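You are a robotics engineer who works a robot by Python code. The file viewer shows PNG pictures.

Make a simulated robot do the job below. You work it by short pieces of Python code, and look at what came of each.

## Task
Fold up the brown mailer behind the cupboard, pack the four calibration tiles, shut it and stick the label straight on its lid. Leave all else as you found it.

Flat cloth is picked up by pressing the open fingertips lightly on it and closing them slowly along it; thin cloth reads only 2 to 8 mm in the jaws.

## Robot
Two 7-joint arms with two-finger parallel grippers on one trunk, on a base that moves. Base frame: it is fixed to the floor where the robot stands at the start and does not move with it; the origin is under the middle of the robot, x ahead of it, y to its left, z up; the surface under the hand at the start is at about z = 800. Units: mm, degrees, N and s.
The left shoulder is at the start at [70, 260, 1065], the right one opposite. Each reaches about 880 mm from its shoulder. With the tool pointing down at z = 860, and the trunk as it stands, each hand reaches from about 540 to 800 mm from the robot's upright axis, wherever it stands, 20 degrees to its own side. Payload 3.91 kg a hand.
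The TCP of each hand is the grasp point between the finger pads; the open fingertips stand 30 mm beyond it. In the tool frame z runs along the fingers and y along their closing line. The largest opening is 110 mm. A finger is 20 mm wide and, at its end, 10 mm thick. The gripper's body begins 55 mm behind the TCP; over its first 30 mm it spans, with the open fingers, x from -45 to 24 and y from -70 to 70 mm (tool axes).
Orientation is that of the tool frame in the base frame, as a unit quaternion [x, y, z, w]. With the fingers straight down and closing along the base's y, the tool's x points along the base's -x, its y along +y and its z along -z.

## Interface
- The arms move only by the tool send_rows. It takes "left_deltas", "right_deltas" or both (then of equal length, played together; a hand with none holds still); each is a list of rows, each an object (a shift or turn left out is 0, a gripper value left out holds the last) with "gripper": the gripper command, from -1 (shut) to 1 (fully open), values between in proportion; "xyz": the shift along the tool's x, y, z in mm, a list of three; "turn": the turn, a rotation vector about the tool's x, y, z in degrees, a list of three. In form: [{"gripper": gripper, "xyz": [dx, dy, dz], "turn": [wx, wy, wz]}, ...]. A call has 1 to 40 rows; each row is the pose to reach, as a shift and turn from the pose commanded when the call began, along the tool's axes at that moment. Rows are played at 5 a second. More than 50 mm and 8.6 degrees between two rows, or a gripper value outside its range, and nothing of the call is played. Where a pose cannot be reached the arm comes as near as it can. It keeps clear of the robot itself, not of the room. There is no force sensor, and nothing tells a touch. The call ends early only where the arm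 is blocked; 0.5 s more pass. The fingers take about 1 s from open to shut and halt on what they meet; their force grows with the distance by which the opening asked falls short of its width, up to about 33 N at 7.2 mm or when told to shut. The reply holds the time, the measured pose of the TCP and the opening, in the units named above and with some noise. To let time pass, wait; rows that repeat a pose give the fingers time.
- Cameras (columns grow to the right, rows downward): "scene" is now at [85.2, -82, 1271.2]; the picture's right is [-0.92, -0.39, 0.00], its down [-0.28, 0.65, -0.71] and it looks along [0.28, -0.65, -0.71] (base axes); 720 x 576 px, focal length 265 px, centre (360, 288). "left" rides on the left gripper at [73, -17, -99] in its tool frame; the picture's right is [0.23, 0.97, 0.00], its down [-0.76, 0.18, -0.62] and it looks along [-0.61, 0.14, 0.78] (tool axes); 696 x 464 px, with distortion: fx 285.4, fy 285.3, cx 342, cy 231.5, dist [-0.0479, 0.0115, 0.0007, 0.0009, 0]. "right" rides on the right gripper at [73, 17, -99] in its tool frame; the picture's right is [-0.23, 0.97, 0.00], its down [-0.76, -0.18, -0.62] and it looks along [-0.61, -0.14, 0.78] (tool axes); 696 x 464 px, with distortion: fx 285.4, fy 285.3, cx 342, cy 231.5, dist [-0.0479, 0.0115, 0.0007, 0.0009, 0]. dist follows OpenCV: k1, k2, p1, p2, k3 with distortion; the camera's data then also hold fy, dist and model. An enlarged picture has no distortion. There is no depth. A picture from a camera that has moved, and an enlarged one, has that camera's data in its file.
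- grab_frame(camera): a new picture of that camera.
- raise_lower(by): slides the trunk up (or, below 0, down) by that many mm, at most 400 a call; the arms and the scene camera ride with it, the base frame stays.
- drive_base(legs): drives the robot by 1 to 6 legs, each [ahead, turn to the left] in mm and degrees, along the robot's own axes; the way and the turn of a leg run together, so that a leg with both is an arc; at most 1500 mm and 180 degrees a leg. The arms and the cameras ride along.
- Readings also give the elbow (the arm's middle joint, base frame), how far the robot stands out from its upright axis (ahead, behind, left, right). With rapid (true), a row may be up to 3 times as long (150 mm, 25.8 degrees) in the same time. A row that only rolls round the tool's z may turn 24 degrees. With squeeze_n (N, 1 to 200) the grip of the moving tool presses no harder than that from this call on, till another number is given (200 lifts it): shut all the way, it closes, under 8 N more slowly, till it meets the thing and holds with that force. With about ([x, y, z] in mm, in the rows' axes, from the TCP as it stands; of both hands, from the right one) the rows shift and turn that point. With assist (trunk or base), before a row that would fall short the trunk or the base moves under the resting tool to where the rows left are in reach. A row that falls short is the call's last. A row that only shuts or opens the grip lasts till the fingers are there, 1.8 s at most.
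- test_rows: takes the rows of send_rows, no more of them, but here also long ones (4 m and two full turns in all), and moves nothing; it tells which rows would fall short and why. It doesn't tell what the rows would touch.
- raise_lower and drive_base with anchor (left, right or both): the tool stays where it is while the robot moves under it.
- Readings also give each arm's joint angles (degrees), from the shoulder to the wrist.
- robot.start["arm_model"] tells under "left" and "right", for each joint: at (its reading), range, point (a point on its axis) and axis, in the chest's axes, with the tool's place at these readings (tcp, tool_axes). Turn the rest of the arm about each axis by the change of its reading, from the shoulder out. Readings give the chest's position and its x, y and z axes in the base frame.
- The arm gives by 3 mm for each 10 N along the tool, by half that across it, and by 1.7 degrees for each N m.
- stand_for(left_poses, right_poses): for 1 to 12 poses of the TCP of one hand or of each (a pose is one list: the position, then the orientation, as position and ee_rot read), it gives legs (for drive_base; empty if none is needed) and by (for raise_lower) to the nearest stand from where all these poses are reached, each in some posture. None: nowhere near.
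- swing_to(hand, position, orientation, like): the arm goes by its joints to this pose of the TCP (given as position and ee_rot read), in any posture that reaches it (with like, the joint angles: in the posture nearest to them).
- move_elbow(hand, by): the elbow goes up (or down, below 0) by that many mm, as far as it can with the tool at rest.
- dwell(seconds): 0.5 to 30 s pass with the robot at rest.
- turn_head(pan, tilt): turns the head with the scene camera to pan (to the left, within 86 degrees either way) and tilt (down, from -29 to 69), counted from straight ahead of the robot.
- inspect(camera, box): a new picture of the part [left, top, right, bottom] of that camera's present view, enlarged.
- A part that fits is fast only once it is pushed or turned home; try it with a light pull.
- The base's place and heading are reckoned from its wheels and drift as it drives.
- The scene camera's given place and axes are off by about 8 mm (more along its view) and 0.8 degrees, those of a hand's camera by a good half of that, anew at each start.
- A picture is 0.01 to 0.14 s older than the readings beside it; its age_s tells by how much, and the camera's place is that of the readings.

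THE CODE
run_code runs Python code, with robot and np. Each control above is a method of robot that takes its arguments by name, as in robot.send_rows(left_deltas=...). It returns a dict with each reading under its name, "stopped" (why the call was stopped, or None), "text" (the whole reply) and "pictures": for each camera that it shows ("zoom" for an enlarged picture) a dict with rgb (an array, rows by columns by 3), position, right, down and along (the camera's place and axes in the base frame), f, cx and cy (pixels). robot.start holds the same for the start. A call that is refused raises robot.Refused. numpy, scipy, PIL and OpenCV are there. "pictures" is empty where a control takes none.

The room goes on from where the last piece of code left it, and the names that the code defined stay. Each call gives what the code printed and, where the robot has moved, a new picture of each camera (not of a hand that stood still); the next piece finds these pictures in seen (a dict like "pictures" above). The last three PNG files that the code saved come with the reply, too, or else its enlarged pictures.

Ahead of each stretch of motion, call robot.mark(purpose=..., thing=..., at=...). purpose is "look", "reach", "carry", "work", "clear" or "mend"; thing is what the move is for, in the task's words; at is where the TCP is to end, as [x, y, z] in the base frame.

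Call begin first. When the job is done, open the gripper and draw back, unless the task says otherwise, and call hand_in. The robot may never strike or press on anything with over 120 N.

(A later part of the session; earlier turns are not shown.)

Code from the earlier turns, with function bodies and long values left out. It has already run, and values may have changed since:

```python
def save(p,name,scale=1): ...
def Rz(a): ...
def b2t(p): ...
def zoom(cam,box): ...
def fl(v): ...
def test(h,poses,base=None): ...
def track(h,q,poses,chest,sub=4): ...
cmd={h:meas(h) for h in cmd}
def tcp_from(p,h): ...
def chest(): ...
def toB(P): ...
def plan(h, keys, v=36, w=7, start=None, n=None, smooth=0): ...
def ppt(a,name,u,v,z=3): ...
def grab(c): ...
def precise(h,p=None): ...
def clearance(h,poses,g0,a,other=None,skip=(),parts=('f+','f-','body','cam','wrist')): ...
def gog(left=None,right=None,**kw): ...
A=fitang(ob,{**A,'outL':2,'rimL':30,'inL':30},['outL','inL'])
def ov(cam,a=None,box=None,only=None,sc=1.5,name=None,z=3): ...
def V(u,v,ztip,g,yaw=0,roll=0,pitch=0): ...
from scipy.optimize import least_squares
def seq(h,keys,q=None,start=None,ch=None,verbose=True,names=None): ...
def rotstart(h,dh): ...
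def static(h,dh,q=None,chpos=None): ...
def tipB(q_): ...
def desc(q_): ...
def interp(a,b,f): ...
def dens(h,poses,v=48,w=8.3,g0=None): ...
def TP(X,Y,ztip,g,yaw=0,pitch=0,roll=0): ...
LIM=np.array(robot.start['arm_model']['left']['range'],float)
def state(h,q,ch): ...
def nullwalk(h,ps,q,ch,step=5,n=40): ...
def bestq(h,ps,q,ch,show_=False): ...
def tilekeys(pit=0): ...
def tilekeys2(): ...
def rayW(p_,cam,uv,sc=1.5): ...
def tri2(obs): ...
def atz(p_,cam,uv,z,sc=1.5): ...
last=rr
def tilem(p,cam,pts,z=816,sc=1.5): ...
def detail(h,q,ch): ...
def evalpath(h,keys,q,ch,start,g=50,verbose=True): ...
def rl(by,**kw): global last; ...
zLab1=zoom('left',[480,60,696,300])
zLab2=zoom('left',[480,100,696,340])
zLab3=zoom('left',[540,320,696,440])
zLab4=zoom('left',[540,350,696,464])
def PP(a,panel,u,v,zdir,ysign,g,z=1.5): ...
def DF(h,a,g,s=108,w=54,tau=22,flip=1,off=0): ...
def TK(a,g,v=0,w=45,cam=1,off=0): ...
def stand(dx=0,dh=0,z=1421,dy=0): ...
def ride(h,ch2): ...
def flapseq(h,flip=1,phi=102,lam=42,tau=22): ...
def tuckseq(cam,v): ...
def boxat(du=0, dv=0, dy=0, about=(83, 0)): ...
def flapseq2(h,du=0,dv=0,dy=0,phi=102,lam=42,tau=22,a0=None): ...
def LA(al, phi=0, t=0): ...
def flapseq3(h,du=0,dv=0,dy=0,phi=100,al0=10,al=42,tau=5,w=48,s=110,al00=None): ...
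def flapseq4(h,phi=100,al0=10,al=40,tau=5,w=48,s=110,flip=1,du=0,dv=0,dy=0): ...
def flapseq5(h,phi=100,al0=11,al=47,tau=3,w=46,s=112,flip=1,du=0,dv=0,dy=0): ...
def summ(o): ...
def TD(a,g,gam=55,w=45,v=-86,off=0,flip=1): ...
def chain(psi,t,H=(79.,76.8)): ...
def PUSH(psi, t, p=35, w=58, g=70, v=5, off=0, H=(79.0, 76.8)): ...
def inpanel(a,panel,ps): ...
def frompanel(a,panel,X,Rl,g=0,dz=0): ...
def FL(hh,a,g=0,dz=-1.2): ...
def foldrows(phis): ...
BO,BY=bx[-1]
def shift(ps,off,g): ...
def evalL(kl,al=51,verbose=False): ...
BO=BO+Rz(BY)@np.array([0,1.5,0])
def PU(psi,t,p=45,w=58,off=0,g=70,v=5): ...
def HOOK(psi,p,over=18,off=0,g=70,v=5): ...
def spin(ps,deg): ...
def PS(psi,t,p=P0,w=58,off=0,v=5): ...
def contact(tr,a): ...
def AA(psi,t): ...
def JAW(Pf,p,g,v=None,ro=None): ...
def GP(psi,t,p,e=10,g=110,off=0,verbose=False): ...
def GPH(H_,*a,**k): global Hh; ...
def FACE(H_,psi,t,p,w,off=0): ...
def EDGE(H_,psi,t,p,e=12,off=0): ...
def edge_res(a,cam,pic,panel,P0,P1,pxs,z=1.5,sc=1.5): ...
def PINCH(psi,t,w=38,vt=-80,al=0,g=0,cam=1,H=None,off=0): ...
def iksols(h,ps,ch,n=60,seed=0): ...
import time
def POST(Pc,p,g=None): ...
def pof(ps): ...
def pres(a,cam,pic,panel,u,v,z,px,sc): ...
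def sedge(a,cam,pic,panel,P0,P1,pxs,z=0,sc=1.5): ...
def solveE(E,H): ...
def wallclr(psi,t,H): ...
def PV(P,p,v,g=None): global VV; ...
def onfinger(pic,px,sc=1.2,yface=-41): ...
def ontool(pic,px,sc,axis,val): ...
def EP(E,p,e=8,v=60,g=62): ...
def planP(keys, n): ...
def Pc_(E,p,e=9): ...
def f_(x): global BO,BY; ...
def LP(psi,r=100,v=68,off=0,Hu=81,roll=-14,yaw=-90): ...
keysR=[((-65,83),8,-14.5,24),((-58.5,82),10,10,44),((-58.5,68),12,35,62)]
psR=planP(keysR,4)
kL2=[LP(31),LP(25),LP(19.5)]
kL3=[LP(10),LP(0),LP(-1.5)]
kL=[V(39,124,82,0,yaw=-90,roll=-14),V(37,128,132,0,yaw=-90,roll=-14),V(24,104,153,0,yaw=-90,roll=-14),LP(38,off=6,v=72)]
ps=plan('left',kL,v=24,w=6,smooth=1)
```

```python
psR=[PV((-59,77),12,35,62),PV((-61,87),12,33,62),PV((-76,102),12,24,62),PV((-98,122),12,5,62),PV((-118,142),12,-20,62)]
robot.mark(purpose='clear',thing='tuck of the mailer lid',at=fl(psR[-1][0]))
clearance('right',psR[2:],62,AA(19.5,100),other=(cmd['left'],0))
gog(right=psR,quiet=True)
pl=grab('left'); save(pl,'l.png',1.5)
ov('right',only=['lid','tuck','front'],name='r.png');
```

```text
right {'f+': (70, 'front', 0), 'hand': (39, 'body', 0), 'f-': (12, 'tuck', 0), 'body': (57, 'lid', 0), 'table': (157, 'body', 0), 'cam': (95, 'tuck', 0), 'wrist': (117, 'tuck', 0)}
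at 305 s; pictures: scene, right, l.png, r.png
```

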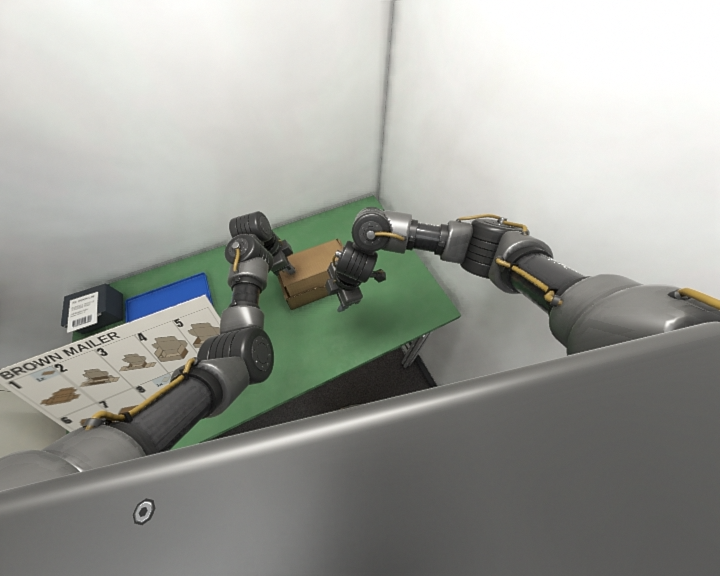

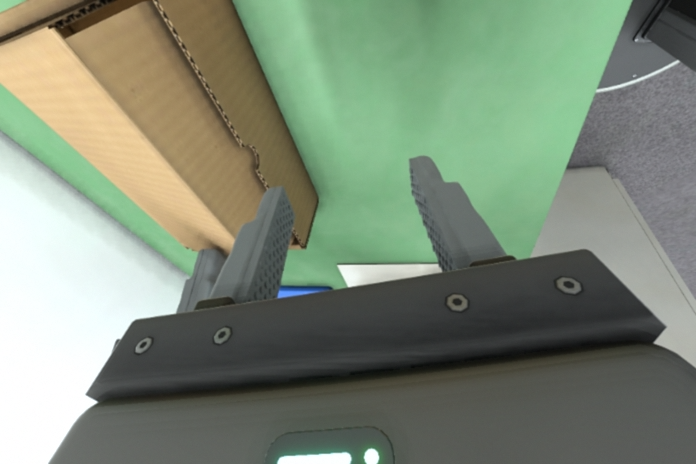

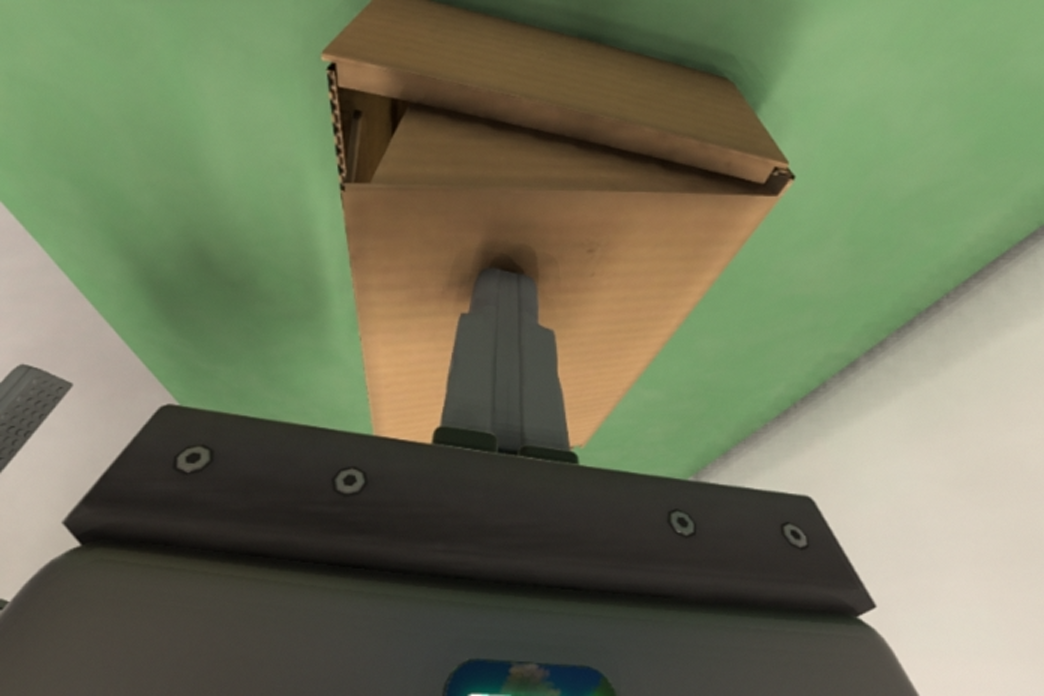

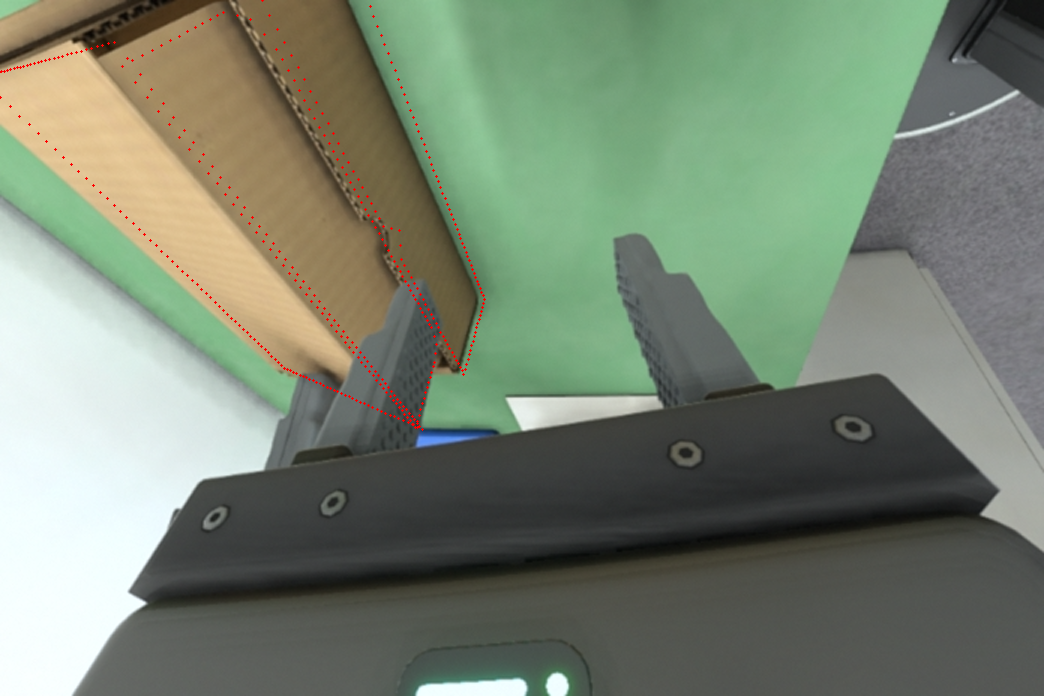

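```python
pr=grab('right')
O0=np.array(BO,float); Y0=float(BY)
def f_(x):
    global BO,BY
    BO=O0+Rz(Y0)@np.array([x[3],x[4],0]); BY=Y0+x[5]
    a={**A,'back':x[0],'lid':x[1],'tuck':x[2]}
    return np.r_[sedge(a,'right',pr,'front',(-151.8,11),(-151.8,118),[(233,3),(300,113),(358,210),(420,310)],z=1.5),
      pres(a,'left',pl,'outL',-78,196.3,0,(322,55),1.5),pres(a,'left',pl,'outL',78,196.3,0,(790,163),1.5),pres(a,'left',pl,'outL',78,121,0,(725,78),1.5),
      pres(a,'left',pl,'lid',152,110.5,0,(777,196),1.5),pres(a,'left',pl,'lid',302,110.5,0,(341,191),1.5),(x[2]-98)]
s=least_squares(f_,[85,75,98,0,0,0]); f_(s.x); print(s.x.round(1),s.fun.round(1))
A.update(back=s.x[0],lid=s.x[1],tuck=s.x[2]); print('psi',180-s.x[0]-s.x[1],BO,BY,ppt(A,'lid',152,0,1.5))
print(desc((*cmd['left'],0)))
t0=tipB(cmd['left']); r0=np.hypot(79-(t0[0]-8),t0[2]-2.4-77); print(r0)
kL3=[LP(12,r=r0+1,Hu=79,v=t0[1]),LP(5,r=r0+3,Hu=79,v=t0[1]),LP(-1.6,r=r0+4,Hu=79,v=t0[1])]
for k in kL3: print(desc(k))
robot.mark(purpose='work',thing='lid of the mailer',at=fl(kL3[-1][0]))
gog(left=plan('left',kL3,v=9,w=4))
precise('left')
A.update(back=88.5,lid=92,tuck=90)
ov('right',only=['lid','front'],name='r.png'); ov('left',only=['lid','front','rim','outL','back'],name='l.png');
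```

```text
[85.4 76.8 98.   8.9 -4.9  2. ] [-0.3 -0.1 -0.5 -0.1 -0.7  0.7 -1.1  0.3  2.4 -0.6  0.8  1.1 -0.9  0.   0. ]
psi 17.88678806129353 [ 502.6 -494.6  800. ] -11.76408920563295 [82.6  0.  76.8]
tipc [-11.1  73.4 114.2] z [-0.  -0.2 -1. ] y [ 1. -0. -0.] g 0 f+ [-11.1  73.4 114.2] f- [-11.1  73.4 114.2]
104.05324397528081
tipc [-15.4  73.4 102.7] z [-0.  -0.2 -1. ] y [ 1.  0. -0.] g 0 f+ [-15.4  73.4 102.7] f- [-15.4  73.4 102.7]
tipc [-19.5  73.4  90.2] z [-0.  -0.2 -1. ] y [ 1.  0. -0.] g 0 f+ [-19.5  73.4  90.2] f- [-19.5  73.4  90.2]
tipc [-21.1  73.4  77.9] z [-0.  -0.2 -1. ] y [ 1.  0. -0.] g 0 f+ [-21.1  73.4  77.9] f- [-21.1  73.4  77.9]
left: P[ 499.3 -410.2  908.4] box[-20.4  82.  108.4] err[0.6 1.3 1.4] rot[-0.3 -0.2  0.2] open 0.1 q[31, -13, 4, 59, -6, -86, -68] elbowT[ 278. -151. 1118.]
right: P[ 329.6 -474.9  963.8] box[-173.4  -16.   163.8] err[ 0.4 -0.8  1.6] rot[ 0.3  0.2 -0.1] open 62.2 q[54, 15, -76, 92, -74, -38, 49] elbowT[ 252. -667. 1207.]
t 306.1 chest [-89.5, -245.5, 1421.9] base [-87.6, -244.1, -24.8] stopped None
["left joints allow a turn about the tool's z of: [260.0, 0.0]"]
left true-cmd (box) [0.21, 1.51, 0.48] rot [-0.31, -0.21, 0.31] box [-20.8  82.1 107.5]
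at 306 s; pictures: scene, left, r.png, l.png
```

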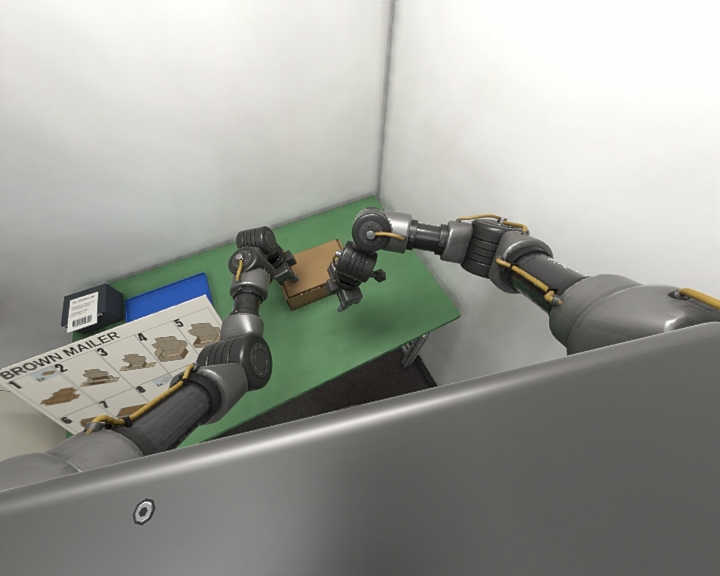

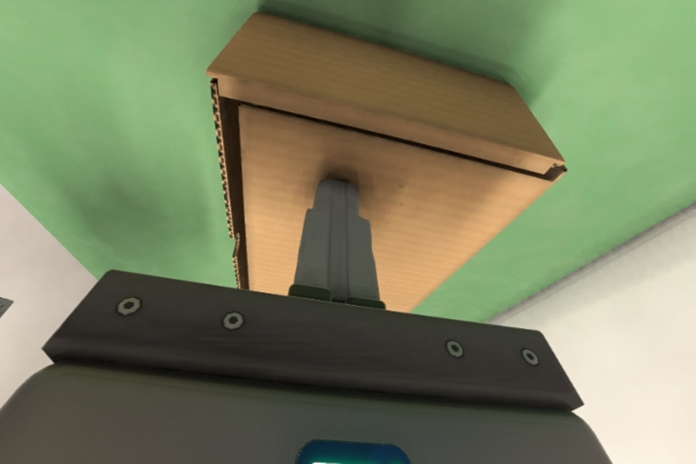

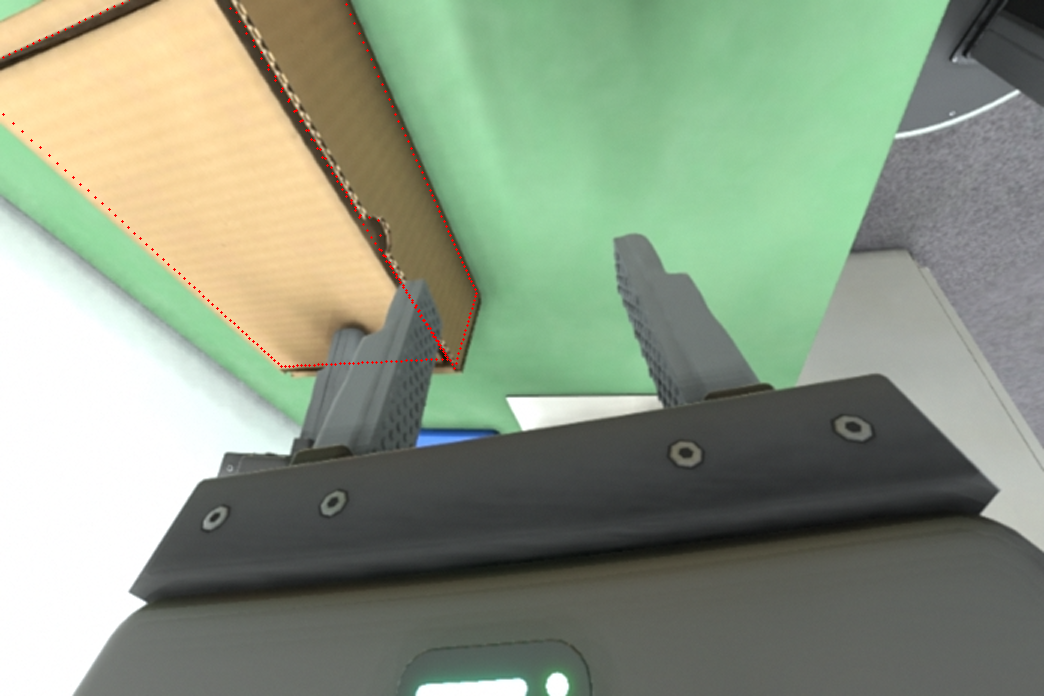

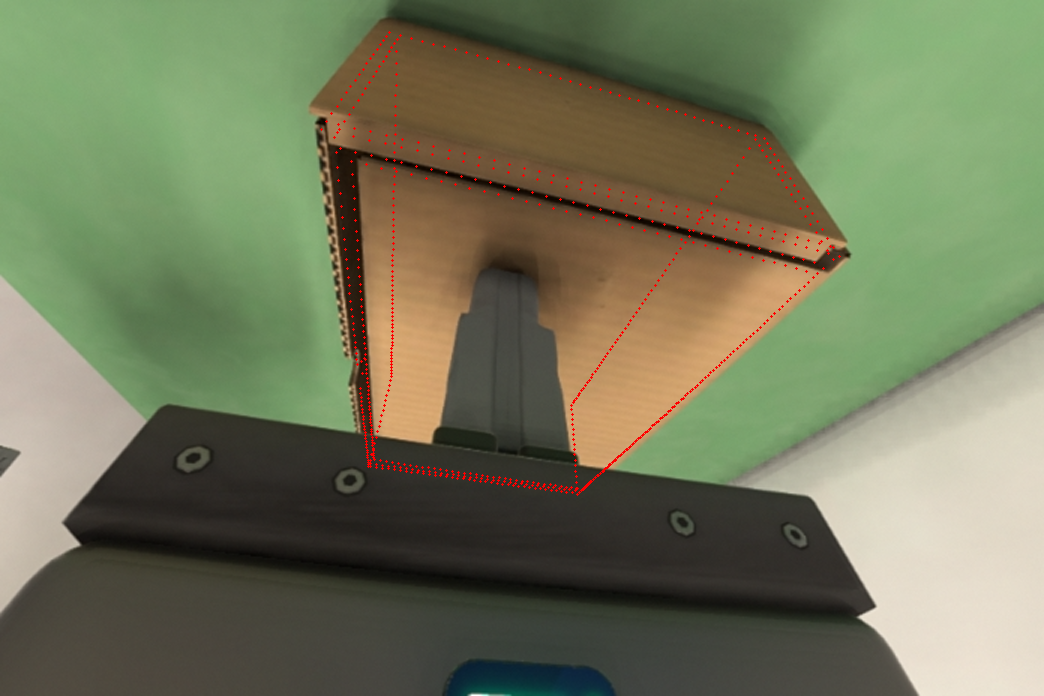

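```python
pl=grab('left'); pr=grab('right')
z1=zoom('left',[185,50,275,130]); save(z1,'z1.png',1.2)
z2=zoom('left',[500,130,590,210]); save(z2,'z2.png',1.2)
z3=zoom('scene',[270,230,360,315]); save(z3,'z3.png',1.2)
```

```text
at 306 s; pictures: z1.png, z2.png, z3.png
```

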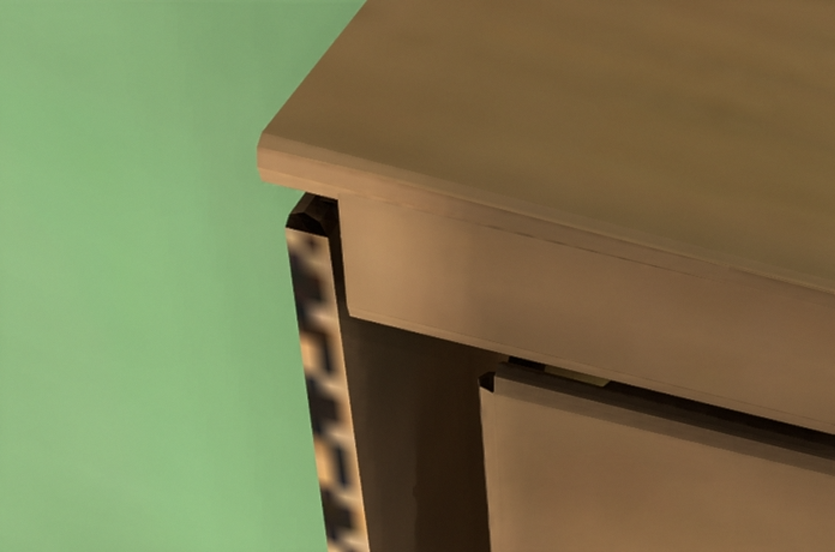

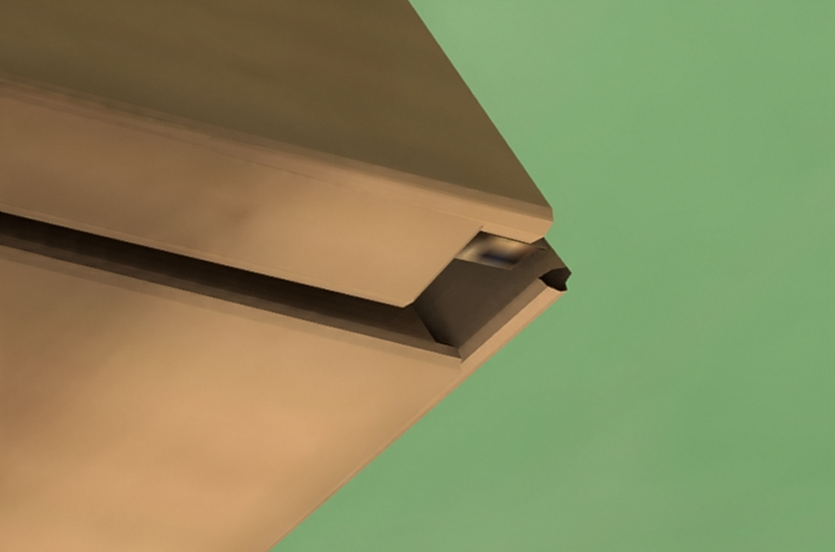

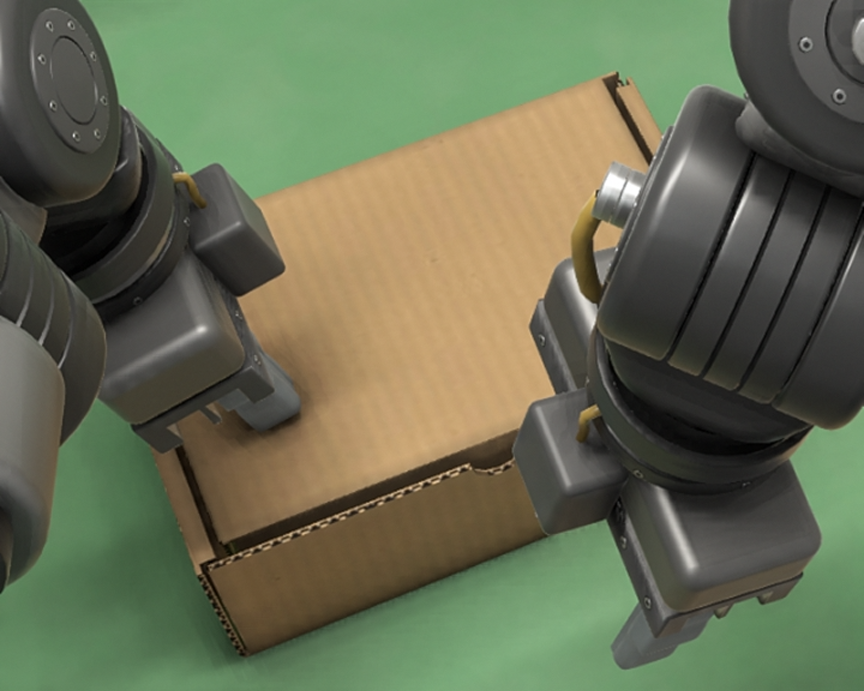

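```python
O0=np.array(BO,float); Y0=float(BY)
def f_(x):
    global BO,BY
    BO=O0+Rz(Y0)@np.array([x[3],x[4],0]); BY=Y0+x[5]
    a={**A,'back':x[0],'lid':x[1],'front':x[2]}
    return np.r_[sedge(a,'right',pr,'front',(-151.8,11),(-151.8,118),[(233,3),(300,113),(358,210),(420,310)],z=1.5)*0.5,
      pres(a,'left',z1,'outL',-78,196.3,0,(261,135),1.2),pres(a,'left',z2,'outL',78,196.3,0,(552,208),1.2),pres(a,'left',pl,'outL',78,121,0,(768,125),1.5)*0.5,pres(a,'left',pl,'outL',-78,121,0,(385,18),1.5)*0.5,
      pres(a,'left',z2,'lid',152,110.5,0,(461,362),1.2),pres(a,'left',z1,'lid',302,110.5,0,(493,392),1.2),pres(a,'left',z1,'front',-151.8,118,0,(286,228),1.2),
      sedge(a,'left',z1,'front',(-151.8,11),(-151.8,118),[(328,550)],z=0,sc=1.2),sedge(a,'left',pl,'lid',(302,-110),(302,110),[(372,430)],z=0),sedge(a,'left',pl,'lid',(152,-110),(152,110),[(620,467)],z=0)*0.5]
s=least_squares(f_,[85,94,90,0,0,0]); f_(s.x); print(s.x.round(1),s.fun.round(1))
A.update(back=s.x[0],lid=s.x[1],front=s.x[2]); print('psi',180-s.x[0]-s.x[1],BO,BY,ppt(A,'lid',152,0,1.5),ppt(A,'lid',302,0,1.5))
P,Rm=tcp_from(pl,'left'); print([toB(P+Rm@np.array([x,0,30])).round(1) for x in(-10,10)])
```

```text
[85.4 95.4 90.8 -1.9  2.3  0.1] [-0.6 -0.6 -0.8 -0.7 -0.   0.8  0.1  0.5 -0.1 -0.2 -0.5 -0.9  1.1  0.7 -1.5 -0.3  0.4  0.3  0.5  0.9 -1. ]
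psi -0.7833862856613791 [ 501.2 -492.   800. ] -11.690951029335 [82.5  0.  76.8] [-67.5   0.   74.7]
[array([-18.7,  62.8,  80.9]), array([-18.8,  82.2,  75.9])]
at 306 s; pictures: none, as the robot has not moved
```

```python
save(zLab1,'a.png',1.5); save(zLab2,'b.png',1.5); save(zLab3,'c.png',1.5)
for p_ in (zLab1,zLab2,zLab3,zLab4): print(b2t(np.array(p_['position'])).round())
```

```text
[611. 182. 959.]
[616. 189. 922.]
[529.  51. 975.]
[524.  59. 938.]
at 306 s; pictures: a.png, b.png, c.png
```

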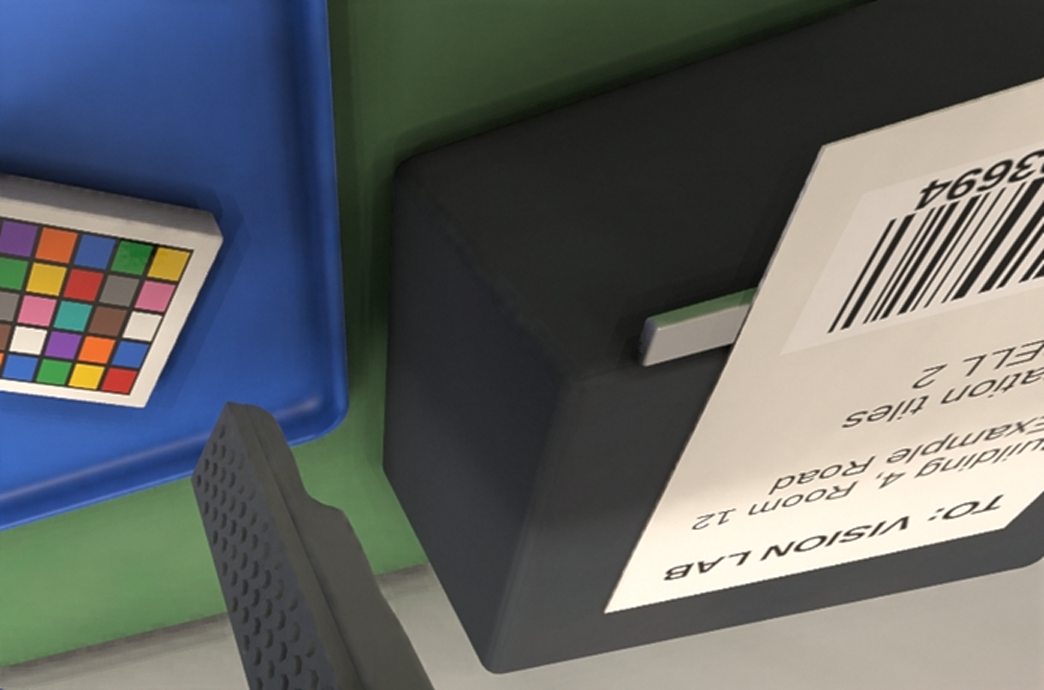

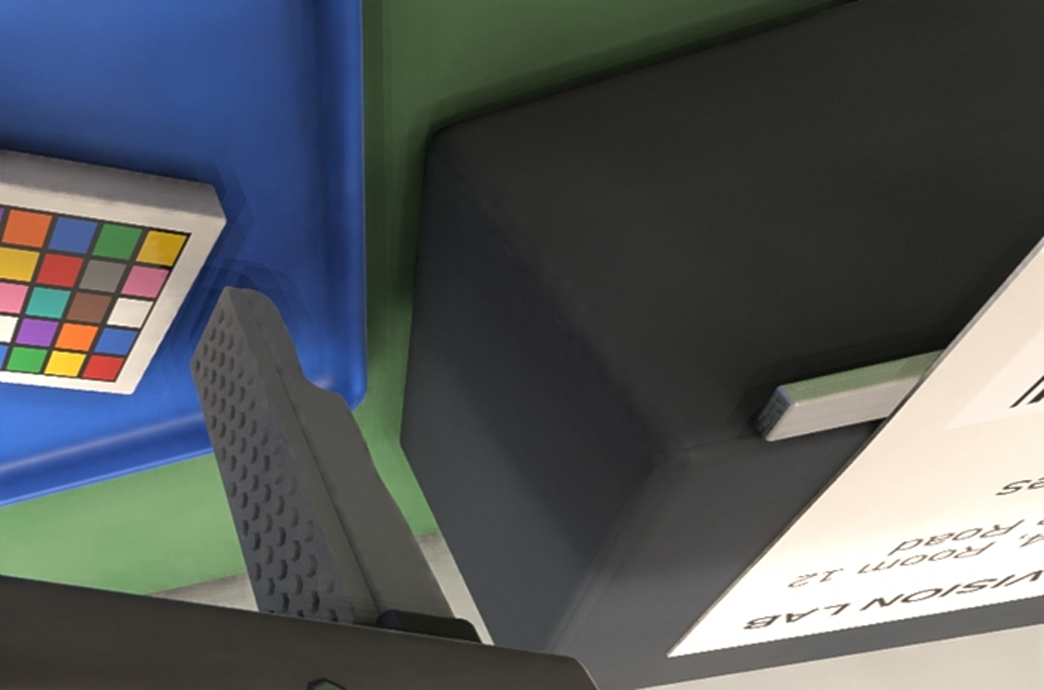

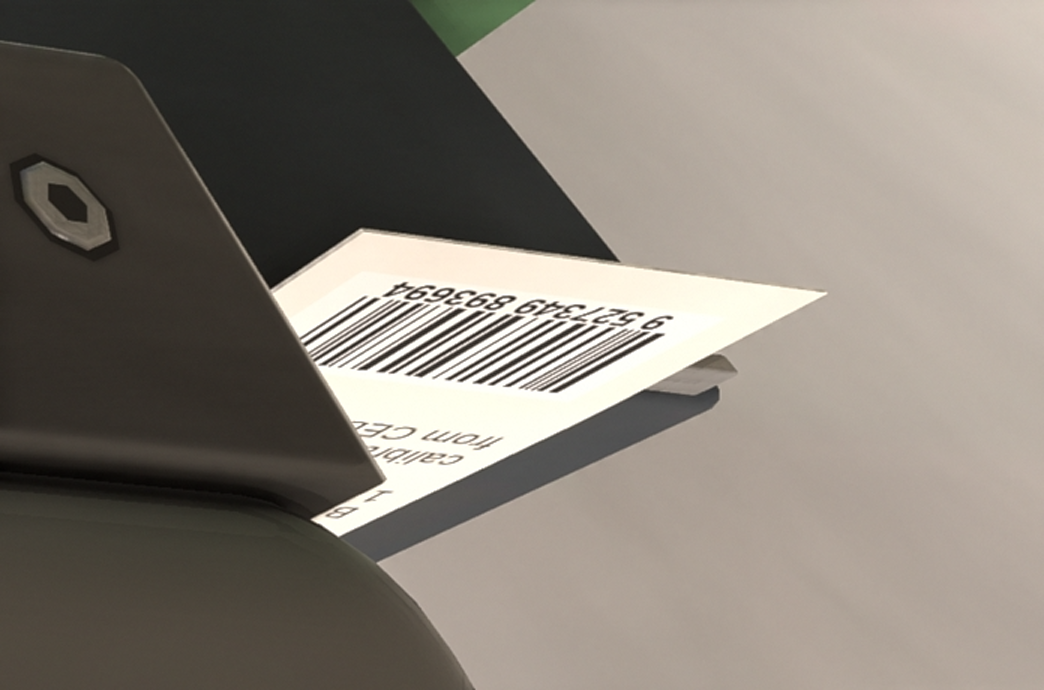

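```python
zs=zoom('scene',[50,275,140,345]); save(zs,'a.png',1.3)
zb=zoom('scene',[0,290,260,480]); save(zb,'b.png',1.5)
save(zLab4,'c.png',1.5)
```

```text
at 306 s; pictures: a.png, b.png, c.png
```

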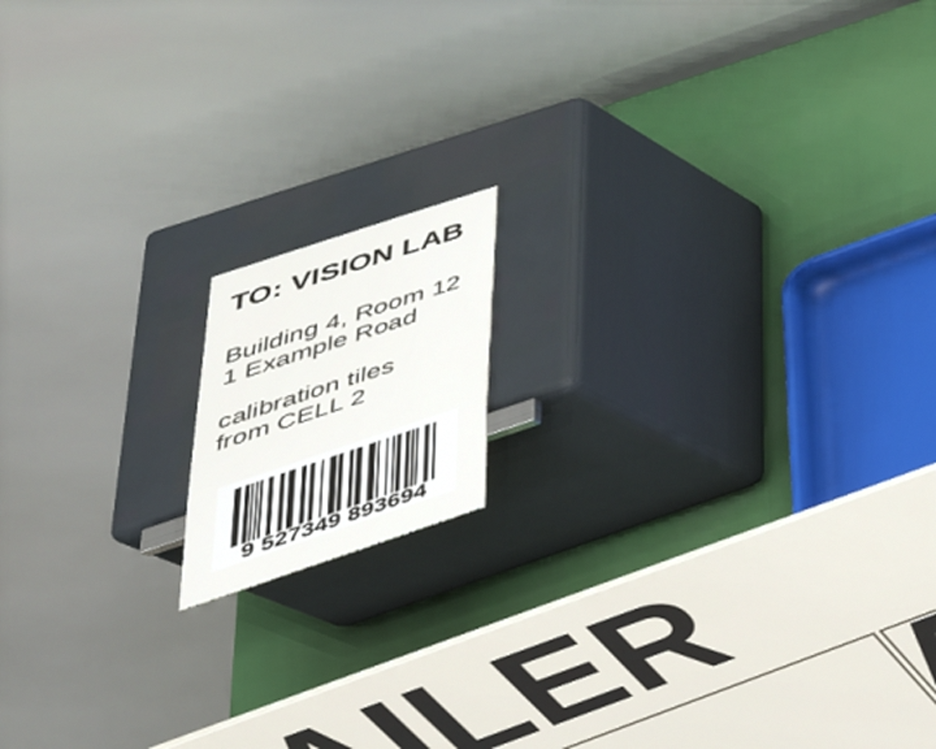

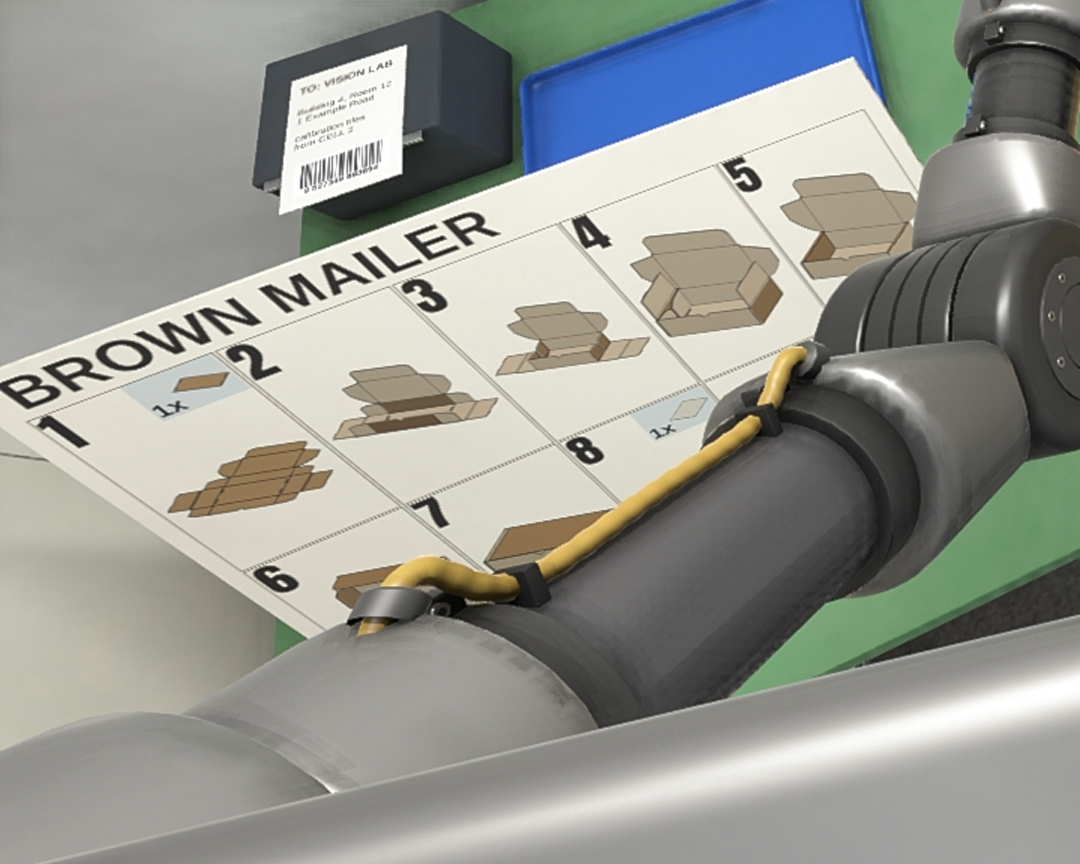

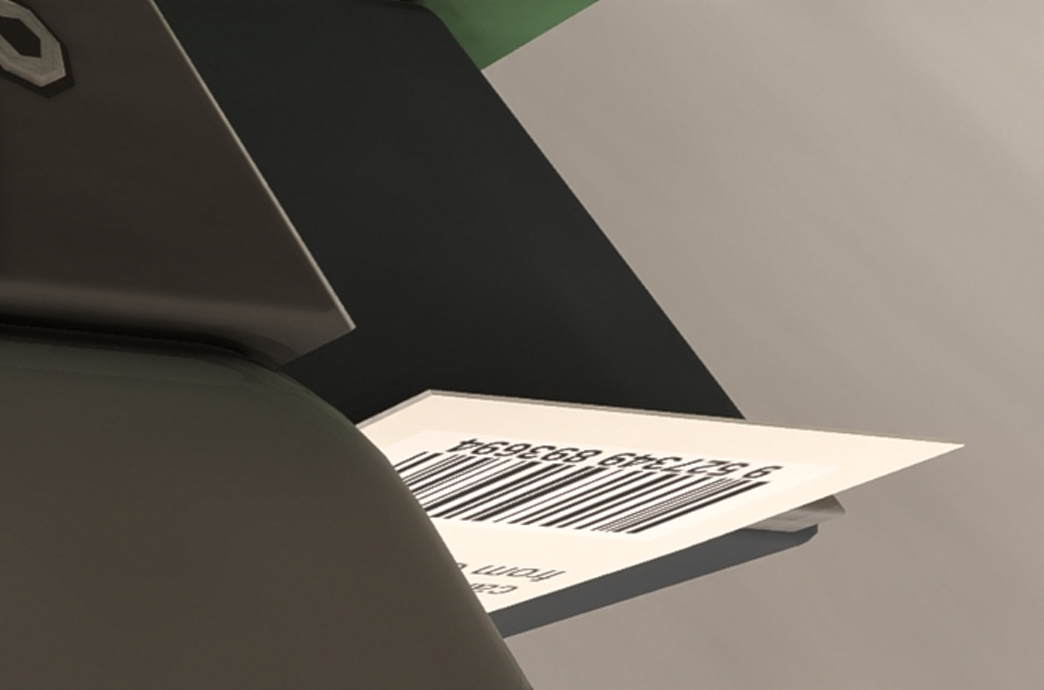

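```python
print(last['text'])
for nm,px in dict(FL=(180,610),FR=(485,506),RR=(497,186),RL=(212,276),barR=(540,421),barL=(141,552)).items():
    o,d=rayW(zs,'scene',px,1.3)
    print(nm,[b2t(o+d*(z-o[2])/d[2]).round(1).tolist() for z in(875,880)])
```

```text
t: 306.1
left_position: [499.3, -410.2, 908.4]
left_ee_rot: [0.769, 0.627, -0.095, 0.08]
left_opening: 0.1
left_joint angles: [30.7, -13.1, 3.6, 59.3, -6.3, -85.8, -67.6]
left_elbow: [243.0, -202.3, 1117.8]
right_position: [329.6, -474.9, 963.8]
right_ee_rot: [-0.618, 0.772, -0.015, 0.147]
right_opening: 62.2
right_joint angles: [54.0, 15.0, -76.0, 91.5, -73.5, -37.5, 49.2]
right_elbow: [116.8, -703.2, 1207.0]
left joints allow a turn about the tool's z of: [260.0, 0.0]
trunk travel left (down, up): [-932.0, 8.0]
robot x, y, heading: [-87.6, -244.1, -24.8]
stands out: [660.0, 284.0, 328.0, 399.0]
chest position: [-89.5, -245.5, 1421.9]
chest axes: [[0.9089, -0.417, 0.0], [0.417, 0.9089, 0.0001], [-0.0001, -0.0001, 1.0]]
head pan, tilt: [-12.0, 60.1]
FL [[686.9, 343.5, 875.0], [682.8, 339.0, 880.0]]
FR [[684.9, 267.4, 875.0], [680.7, 263.5, 880.0]]
RR [[799.5, 265.4, 875.0], [794.6, 261.6, 880.0]]
RL [[802.0, 341.4, 875.0], [797.0, 337.0, 880.0]]
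barR [[707.5, 253.4, 875.0], [703.1, 249.6, 880.0]]
barL [[711.3, 354.4, 875.0], [706.9, 349.9, 880.0]]
at 306 s; pictures: none, as the robot has not moved
```

```python
for nm,obs in dict(FR=[(zLab1,'left',(823,146)),(zLab3,'left',(362,231)),(zLab4,'left',(432,393))],FL=[(zLab3,'left',(827,293)),(zLab4,'left',(964,444))],RR=[(zLab1,'left',(605,612)),(zLab2,'left',(668,657))]).items():
    X,e=tri2(obs); print(nm,b2t(X).round(1),round(e,1))
print('box T',b2t(BO).round(1),BY+11.3)
def chest2(dx,dh,z):
    # arc leg: ahead dx, turn dh
    b=np.array(last['robot x, y, heading'],float); hd=np.radians(b[2]+dh/2); k=np.sinc(np.radians(dh)/2/np.pi)
    c0=chest(); p=np.array([c0[0][0]+dx*k*np.cos(hd),c0[0][1]+dx*k*np.sin(hd),z]); return (p,c0[1]+dh)
def score(r_): return min(r_[1][3],r_[1][0],r_[1][2],r_[2]+30,90)+0.5*min(np.min(np.minimum(r_[0]-LIM[:,0],LIM[:,1]-r_[0])),20)
q0=np.array([55,10,70,45,40,-35,-20.])
t0=time.time()
for z in(1422,1370):
 for dx in(90,140,190):
  for dh in(0,8,16):
    ch=chest2(dx,dh,z); line=''
    for p in(0,20):
        g_=TP(697,305,872,76,yaw=0,pitch=-p); pl_=V(-44,0,79,76,yaw=0,pitch=-p)
        for ps_ in(g_,pl_):
            t=None
            for k in range(3): t=track('left',q0 if t is None else t[0],[ps_],ch)[-1]
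            if t[1]>0.5: line+=' | --- %3d'%t[1]; continue
            b,e=bestq('left',ps_,t[0],ch)
            line+=' | %s b%d c%d t%d'%(str(b[0].round().astype(int).tolist()).replace(' ',''),b[1][3],b[1][2],b[2])
    print(z,dx,dh,'Rwall',static('right',dh,chpos=ch[0])[0],line)
print(time.time()-t0)
```

```text
FR [683.9 267.2 875.8] 1.1
FL [694.5 358.6 871.9] 0.4
RR [799.1 266.  876. ] 0.4
box T [ 587.9 -384.2  800. ] -0.3909510293349996
1422 90 0 Rwall -2.0  | ---  34 | [30,-13,-15,59,-66,-93,98] b63 c412 t12 | [59,37,121,24,51,-16,-142] b81 c60 t161 | [23,0,-52,82,0,-88,64] b54 c389 t33
1422 90 8 Rwall 48.0  | ---  44 | [54,-16,-66,33,-73,-45,129] b94 c397 t37 | [55,25,77,18,40,-40,-101] b71 c60 t138 | [37,-7,-60,66,-52,-77,115] b43 c378 t22
1422 90 16 Rwall 106.0  | ---  58 | ---  40 | [53,22,31,10,0,-50,-40] b27 c60 t127 | [60,-22,-105,48,-60,-37,153] b114 c380 t32
1422 140 0 Rwall -14.0  | [47,36,46,12,34,-64,-73] b85 c99 t156 | [18,-9,-41,80,31,-101,24] b53 c414 t15 | [62,33,122,44,55,-24,-157] b81 c60 t155 | ---   1
1422 140 8 Rwall 40.0  | [50,30,28,12,13,-68,-46] b81 c99 t142 | [32,-17,-27,54,-77,-89,114] b43 c400 t3 | [65,24,120,40,52,-19,-154] b81 c60 t141 | [23,-4,-63,82,4,-89,64] b42 c378 t22
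1422 140 16 Rwall 101.0  | ---  14 | [47,-23,-60,35,-72,-58,124] b72 c385 t15 | [65,17,110,29,50,-17,-141] b81 c60 t126 | [45,-16,-80,61,-66,-66,141] b38 c373 t16
1422 190 0 Rwall -26.0  | [47,34,65,22,61,-55,-108] b86 c99 t153 | [12,-5,-45,90,23,-104,35] b23 c417 t2 | [55,29,109,53,61,-41,-154] b81 c60 t144 | ---   5
1422 190 8 Rwall 32.0  | [52,26,53,19,56,-56,-98] b83 c99 t137 | [19,-13,-57,77,50,-102,13] b36 c402 t0 | [63,20,112,53,58,-32,-157] b81 c60 t131 | ---   3
1422 190 16 Rwall 96.0  | [54,19,36,15,44,-62,-79] b80 c99 t121 | [36,-21,-50,49,-83,-75,131] b27 c386 t0 | [67,12,114,50,54,-24,-156] b81 c60 t119 | [22,-9,-73,81,2,-89,68] b30 c365 t11
1370 90 0 Rwall -2.0  | [57,39,31,3,21,-66,-54] b83 c99 t166 | [29,-10,-46,74,52,-108,7] b44 c410 t12 | [69,33,119,42,57,-17,-155] b81 c60 t159 | ---  14
1370 90 8 Rwall 48.0  | ---  28 | [41,-21,-19,45,-82,-92,114] b53 c399 t14 | [69,24,110,33,56,-18,-143] b81 c60 t144 | [27,-8,-53,81,-7,-93,65] b49 c377 t14
1370 90 16 Rwall 106.0  | ---  31 | ---  23 | [64,17,71,18,48,-38,-104] b65 c60 t128 | [51,-18,-74,56,-72,-63,141] b43 c372 t27
1370 140 0 Rwall -14.0  | [57,38,57,10,61,-53,-101] b82 c99 t166 | [17,-10,-34,90,6,-110,42] b34 c415 t13 | [64,29,106,53,65,-35,-155] b81 c60 t150 | ---  18
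1370 140 8 Rwall 40.0  | [62,29,41,5,49,-58,-83] b84 c99 t151 | [24,-15,-48,78,29,-107,26] b38 c397 t0 | [69,20,108,51,61,-27,-155] b81 c60 t136 | ---  16
1370 140 16 Rwall 101.0  | [63,22,21,3,24,-66,-54] b83 c99 t135 | [24,-23,-47,68,19,-102,30] b67 c385 t-15 | [72,12,110,45,57,-19,-151] b81 c60 t124 | [25,-12,-64,81,1,-94,62] b39 c367 t3
1370 190 0 Rwall -26.0  | [69,37,117,40,68,0,-157] b121 c99 t167 | ---  50 | [58,27,99,61,73,-47,-160] b73 c60 t144 | ---  19
1370 190 8 Rwall 32.0  | [71,28,113,34,68,1,-150] b114 c99 t151 | [16,-12,-47,89,11,-110,42] b16 c399 t-5 | [63,17,97,61,70,-42,-157] b73 c60 t126 | ---  20
1370 190 16 Rwall 96.0  | [64,19,55,13,67,-45,-107] b80 c99 t133 | [26,-20,-68,71,62,-110,5] b20 c386 t-9 | [69,8,101,59,64,-33,-156] b81 c60 t113 | [20,-15,-52,84,-59,-100,108] b16 c376 t-3
6.451727390289307
at 306 s; pictures: none, as the robot has not moved
```

```python
def fam(h,ps,ch,n=12):
    s=iksols(h,ps,ch,n=n); out=[]
    for t in s:
        if any(min(np.abs(t[0]-r_[0]).max() for r_ in f)<8 for f in out): continue
        out.append(nullwalk(h,ps,t[0],ch,step=6)+[(t[0],t[2],t[3],b2t(t[4]))])
    return out
for dx,dh,p in[(90,8,15),(110,6,12),(70,4,20)]:
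    ch=chest2(dx,dh,1422); print('=====',dx,dh,p,b2t(ch[0]).round())
    for nm,ps_ in(('pick',TP(697,305,872,76,yaw=0,pitch=-p)),('place',V(-46,0,79,76,yaw=0,pitch=-p+3))):
        for f in fam('left',ps_,ch):
            f=sorted(f,key=lambda r_:r_[0][2])
            print(nm,len(f))
            for r_ in f[::max(1,len(f)//6)]: print('    ',r_[0].round().astype(int).tolist(),'b',int(r_[1][3]),'t',int(r_[2]),r_[3].round())
```

```text
===== 90 8 15 [  49. -273. 1422.]
pick 11
     [66, 39, -146, 27, -9, 33, 130] b 72 t 156 [ 431.  180. 1277.]
     [66, 39, -142, 26, -12, 33, 127] b 74 t 156 [ 431.  179. 1275.]
     [65, 39, -139, 25, -15, 33, 123] b 76 t 155 [ 430.  178. 1273.]
     [65, 39, -135, 23, -18, 33, 120] b 78 t 154 [ 430.  176. 1270.]
     [64, 39, -132, 22, -21, 33, 116] b 79 t 153 [ 430.  173. 1266.]
     [57, 32, -129, 2, -23, 43, 112] b 62 t 133 [ 428.  133. 1224.]
     [63, 38, -129, 19, -23, 33, 113] b 79 t 151 [ 431.  169. 1262.]
     [58, 33, -127, 5, -26, 41, 109] b 67 t 136 [ 431.  138. 1232.]
     [62, 37, -126, 16, -25, 34, 110] b 78 t 148 [ 431.  163. 1256.]
     [59, 34, -125, 9, -27, 38, 108] b 72 t 140 [ 432.  146. 1241.]
     [61, 36, -125, 13, -27, 36, 108] b 76 t 144 [ 432.  155. 1249.]
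pick 23
     [51, 35, 14, 5, -26, -47, -8] b 41 t 152 [ 418.  178. 1252.]
     [45, 33, 20, 16, -26, -54, -9] b 34 t 146 [ 402.  173. 1223.]
     [42, 30, 28, 23, -18, -59, -18] b 23 t 138 [ 395.  161. 1203.]
     [42, 27, 35, 27, -8, -63, -30] b 19 t 131 [ 397.  146. 1194.]
     [43, 25, 39, 27, 3, -63, -43] b 24 t 127 [ 404.  135. 1194.]
     [46, 24, 44, 25, 14, -61, -56] b 35 t 127 [ 414.  129. 1203.]
     [50, 25, 49, 19, 23, -56, -67] b 52 t 133 [ 426.  133. 1221.]
     [55, 29, 53, 5, 26, -47, -71] b 71 t 147 [ 432.  160. 1256.]
place 1
     [78, -22, -139, 63, -47, -4, -172] b 193 t 55 [ 456. -213. 1328.]
===== 110 6 12 [  68. -278. 1422.]
pick 15
     [69, 45, -144, 35, -13, 30, 126] b 91 t 167 [ 455.  190. 1298.]
     [67, 45, -137, 33, -19, 30, 120] b 95 t 167 [ 453.  190. 1293.]
     [66, 45, -130, 31, -25, 29, 113] b 100 t 166 [ 451.  189. 1287.]
     [64, 45, -122, 28, -30, 28, 106] b 100 t 164 [ 451.  185. 1281.]
     [62, 44, -115, 24, -35, 27, 99] b 100 t 161 [ 452.  178. 1273.]
     [61, 43, -112, 21, -38, 27, 96] b 100 t 159 [ 453.  173. 1269.]
     [60, 42, -110, 18, -39, 28, 93] b 100 t 156 [ 456.  166. 1264.]
     [60, 40, -109, 14, -41, 29, 91] b 99 t 152 [ 458.  157. 1258.]
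pick 34
     [49, 40, 1, 5, -40, -42, 9] b 61 t 159 [ 441.  181. 1257.]
     [40, 37, 17, 21, -38, -55, 4] b 39 t 152 [ 413.  179. 1216.]
     [36, 32, 32, 31, -25, -65, -12] b 19 t 139 [ 403.  157. 1185.]
     [36, 27, 39, 36, -7, -70, -32] b 17 t 128 [ 408.  132. 1172.]
     [40, 24, 44, 35, 13, -69, -54] b 31 t 123 [ 424.  115. 1178.]
     [46, 24, 51, 28, 30, -63, -74] b 52 t 128 [ 446.  114. 1203.]
     [53, 28, 62, 15, 40, -49, -89] b 87 t 143 [ 461.  137. 1241.]
place 4
     [82, -22, -144, 70, -42, -1, -164] b 209 t 59 [ 486. -228. 1347.]
     [80, -20, -141, 69, -45, -3, -167] b 207 t 60 [ 489. -220. 1340.]
     [79, -19, -137, 69, -47, -4, -169] b 197 t 61 [ 491. -213. 1333.]
     [77, -17, -133, 68, -50, -6, -172] b 187 t 61 [ 492. -206. 1325.]
===== 70 4 20 [  29. -272. 1422.]
pick 32
     [48, 40, 8, 4, -34, -36, 2] b 29 t 160 [ 410.  180. 1253.]
     [39, 37, 23, 20, -32, -48, -2] b 15 t 152 [ 384.  175. 1211.]
     [36, 32, 38, 29, -20, -58, -19] b 6 t 139 [ 377.  151. 1185.]
     [38, 27, 47, 33, -3, -62, -41] b 5 t 129 [ 387.  126. 1177.]
     [43, 25, 55, 31, 15, -60, -63] b 22 t 127 [ 405.  113. 1189.]
     [49, 26, 65, 23, 29, -52, -82] b 49 t 136 [ 424.  121. 1217.]
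     [55, 34, 76, 4, 34, -36, -91] b 71 t 157 [ 422.  167. 1257.]
pick 17
     [66, 46, -145, 33, -3, 26, 132] b 53 t 168 [ 421.  191. 1287.]
     [65, 47, -137, 32, -8, 26, 125] b 56 t 169 [ 418.  192. 1284.]
     [63, 47, -129, 31, -14, 25, 118] b 60 t 168 [ 416.  193. 1281.]
     [62, 47, -121, 29, -19, 25, 111] b 64 t 167 [ 415.  191. 1276.]
     [60, 47, -114, 27, -25, 24, 104] b 68 t 166 [ 414.  188. 1271.]
     [58, 46, -106, 23, -29, 23, 97] b 72 t 163 [ 415.  182. 1265.]
     [58, 45, -103, 21, -32, 23, 94] b 73 t 161 [ 417.  178. 1261.]
     [57, 44, -100, 18, -34, 23, 90] b 75 t 159 [ 419.  172. 1258.]
     [57, 43, -98, 14, -35, 24, 88] b 74 t 156 [ 422.  163. 1253.]
place 4
     [81, -21, -146, 68, -43, -7, -163] b 205 t 59 [ 449. -232. 1342.]
     [80, -20, -142, 67, -45, -9, -166] b 205 t 60 [ 452. -225. 1335.]
     [78, -18, -138, 66, -48, -11, -169] b 195 t 61 [ 455. -217. 1328.]
     [77, -17, -135, 66, -50, -13, -172] b 186 t 62 [ 457. -210. 1320.]
place 41
     [53, -5, -79, 59, -69, -54, 148] b 59 t 48 [ 426. -140. 1199.]
     [42, -5, -59, 61, -64, -71, 128] b 42 t 33 [ 389. -130. 1154.]
     [24, -10, -50, 71, 26, -84, 34] b 98 t 9 [ 291. -142. 1093.]
     [23, -13, -49, 68, 43, -82, 17] b 111 t 2 [ 282. -162. 1097.]
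     [33, -6, -48, 67, -47, -81, 103] b 56 t 24 [ 349. -123. 1120.]
     [27, -6, -47, 72, -18, -85, 74] b 75 t 19 [ 317. -120. 1099.]
     [23, -17, -46, 65, 53, -79, 4] b 127 t -3 [ 274. -182. 1102.]
at 306 s; pictures: none, as the robot has not moved
```

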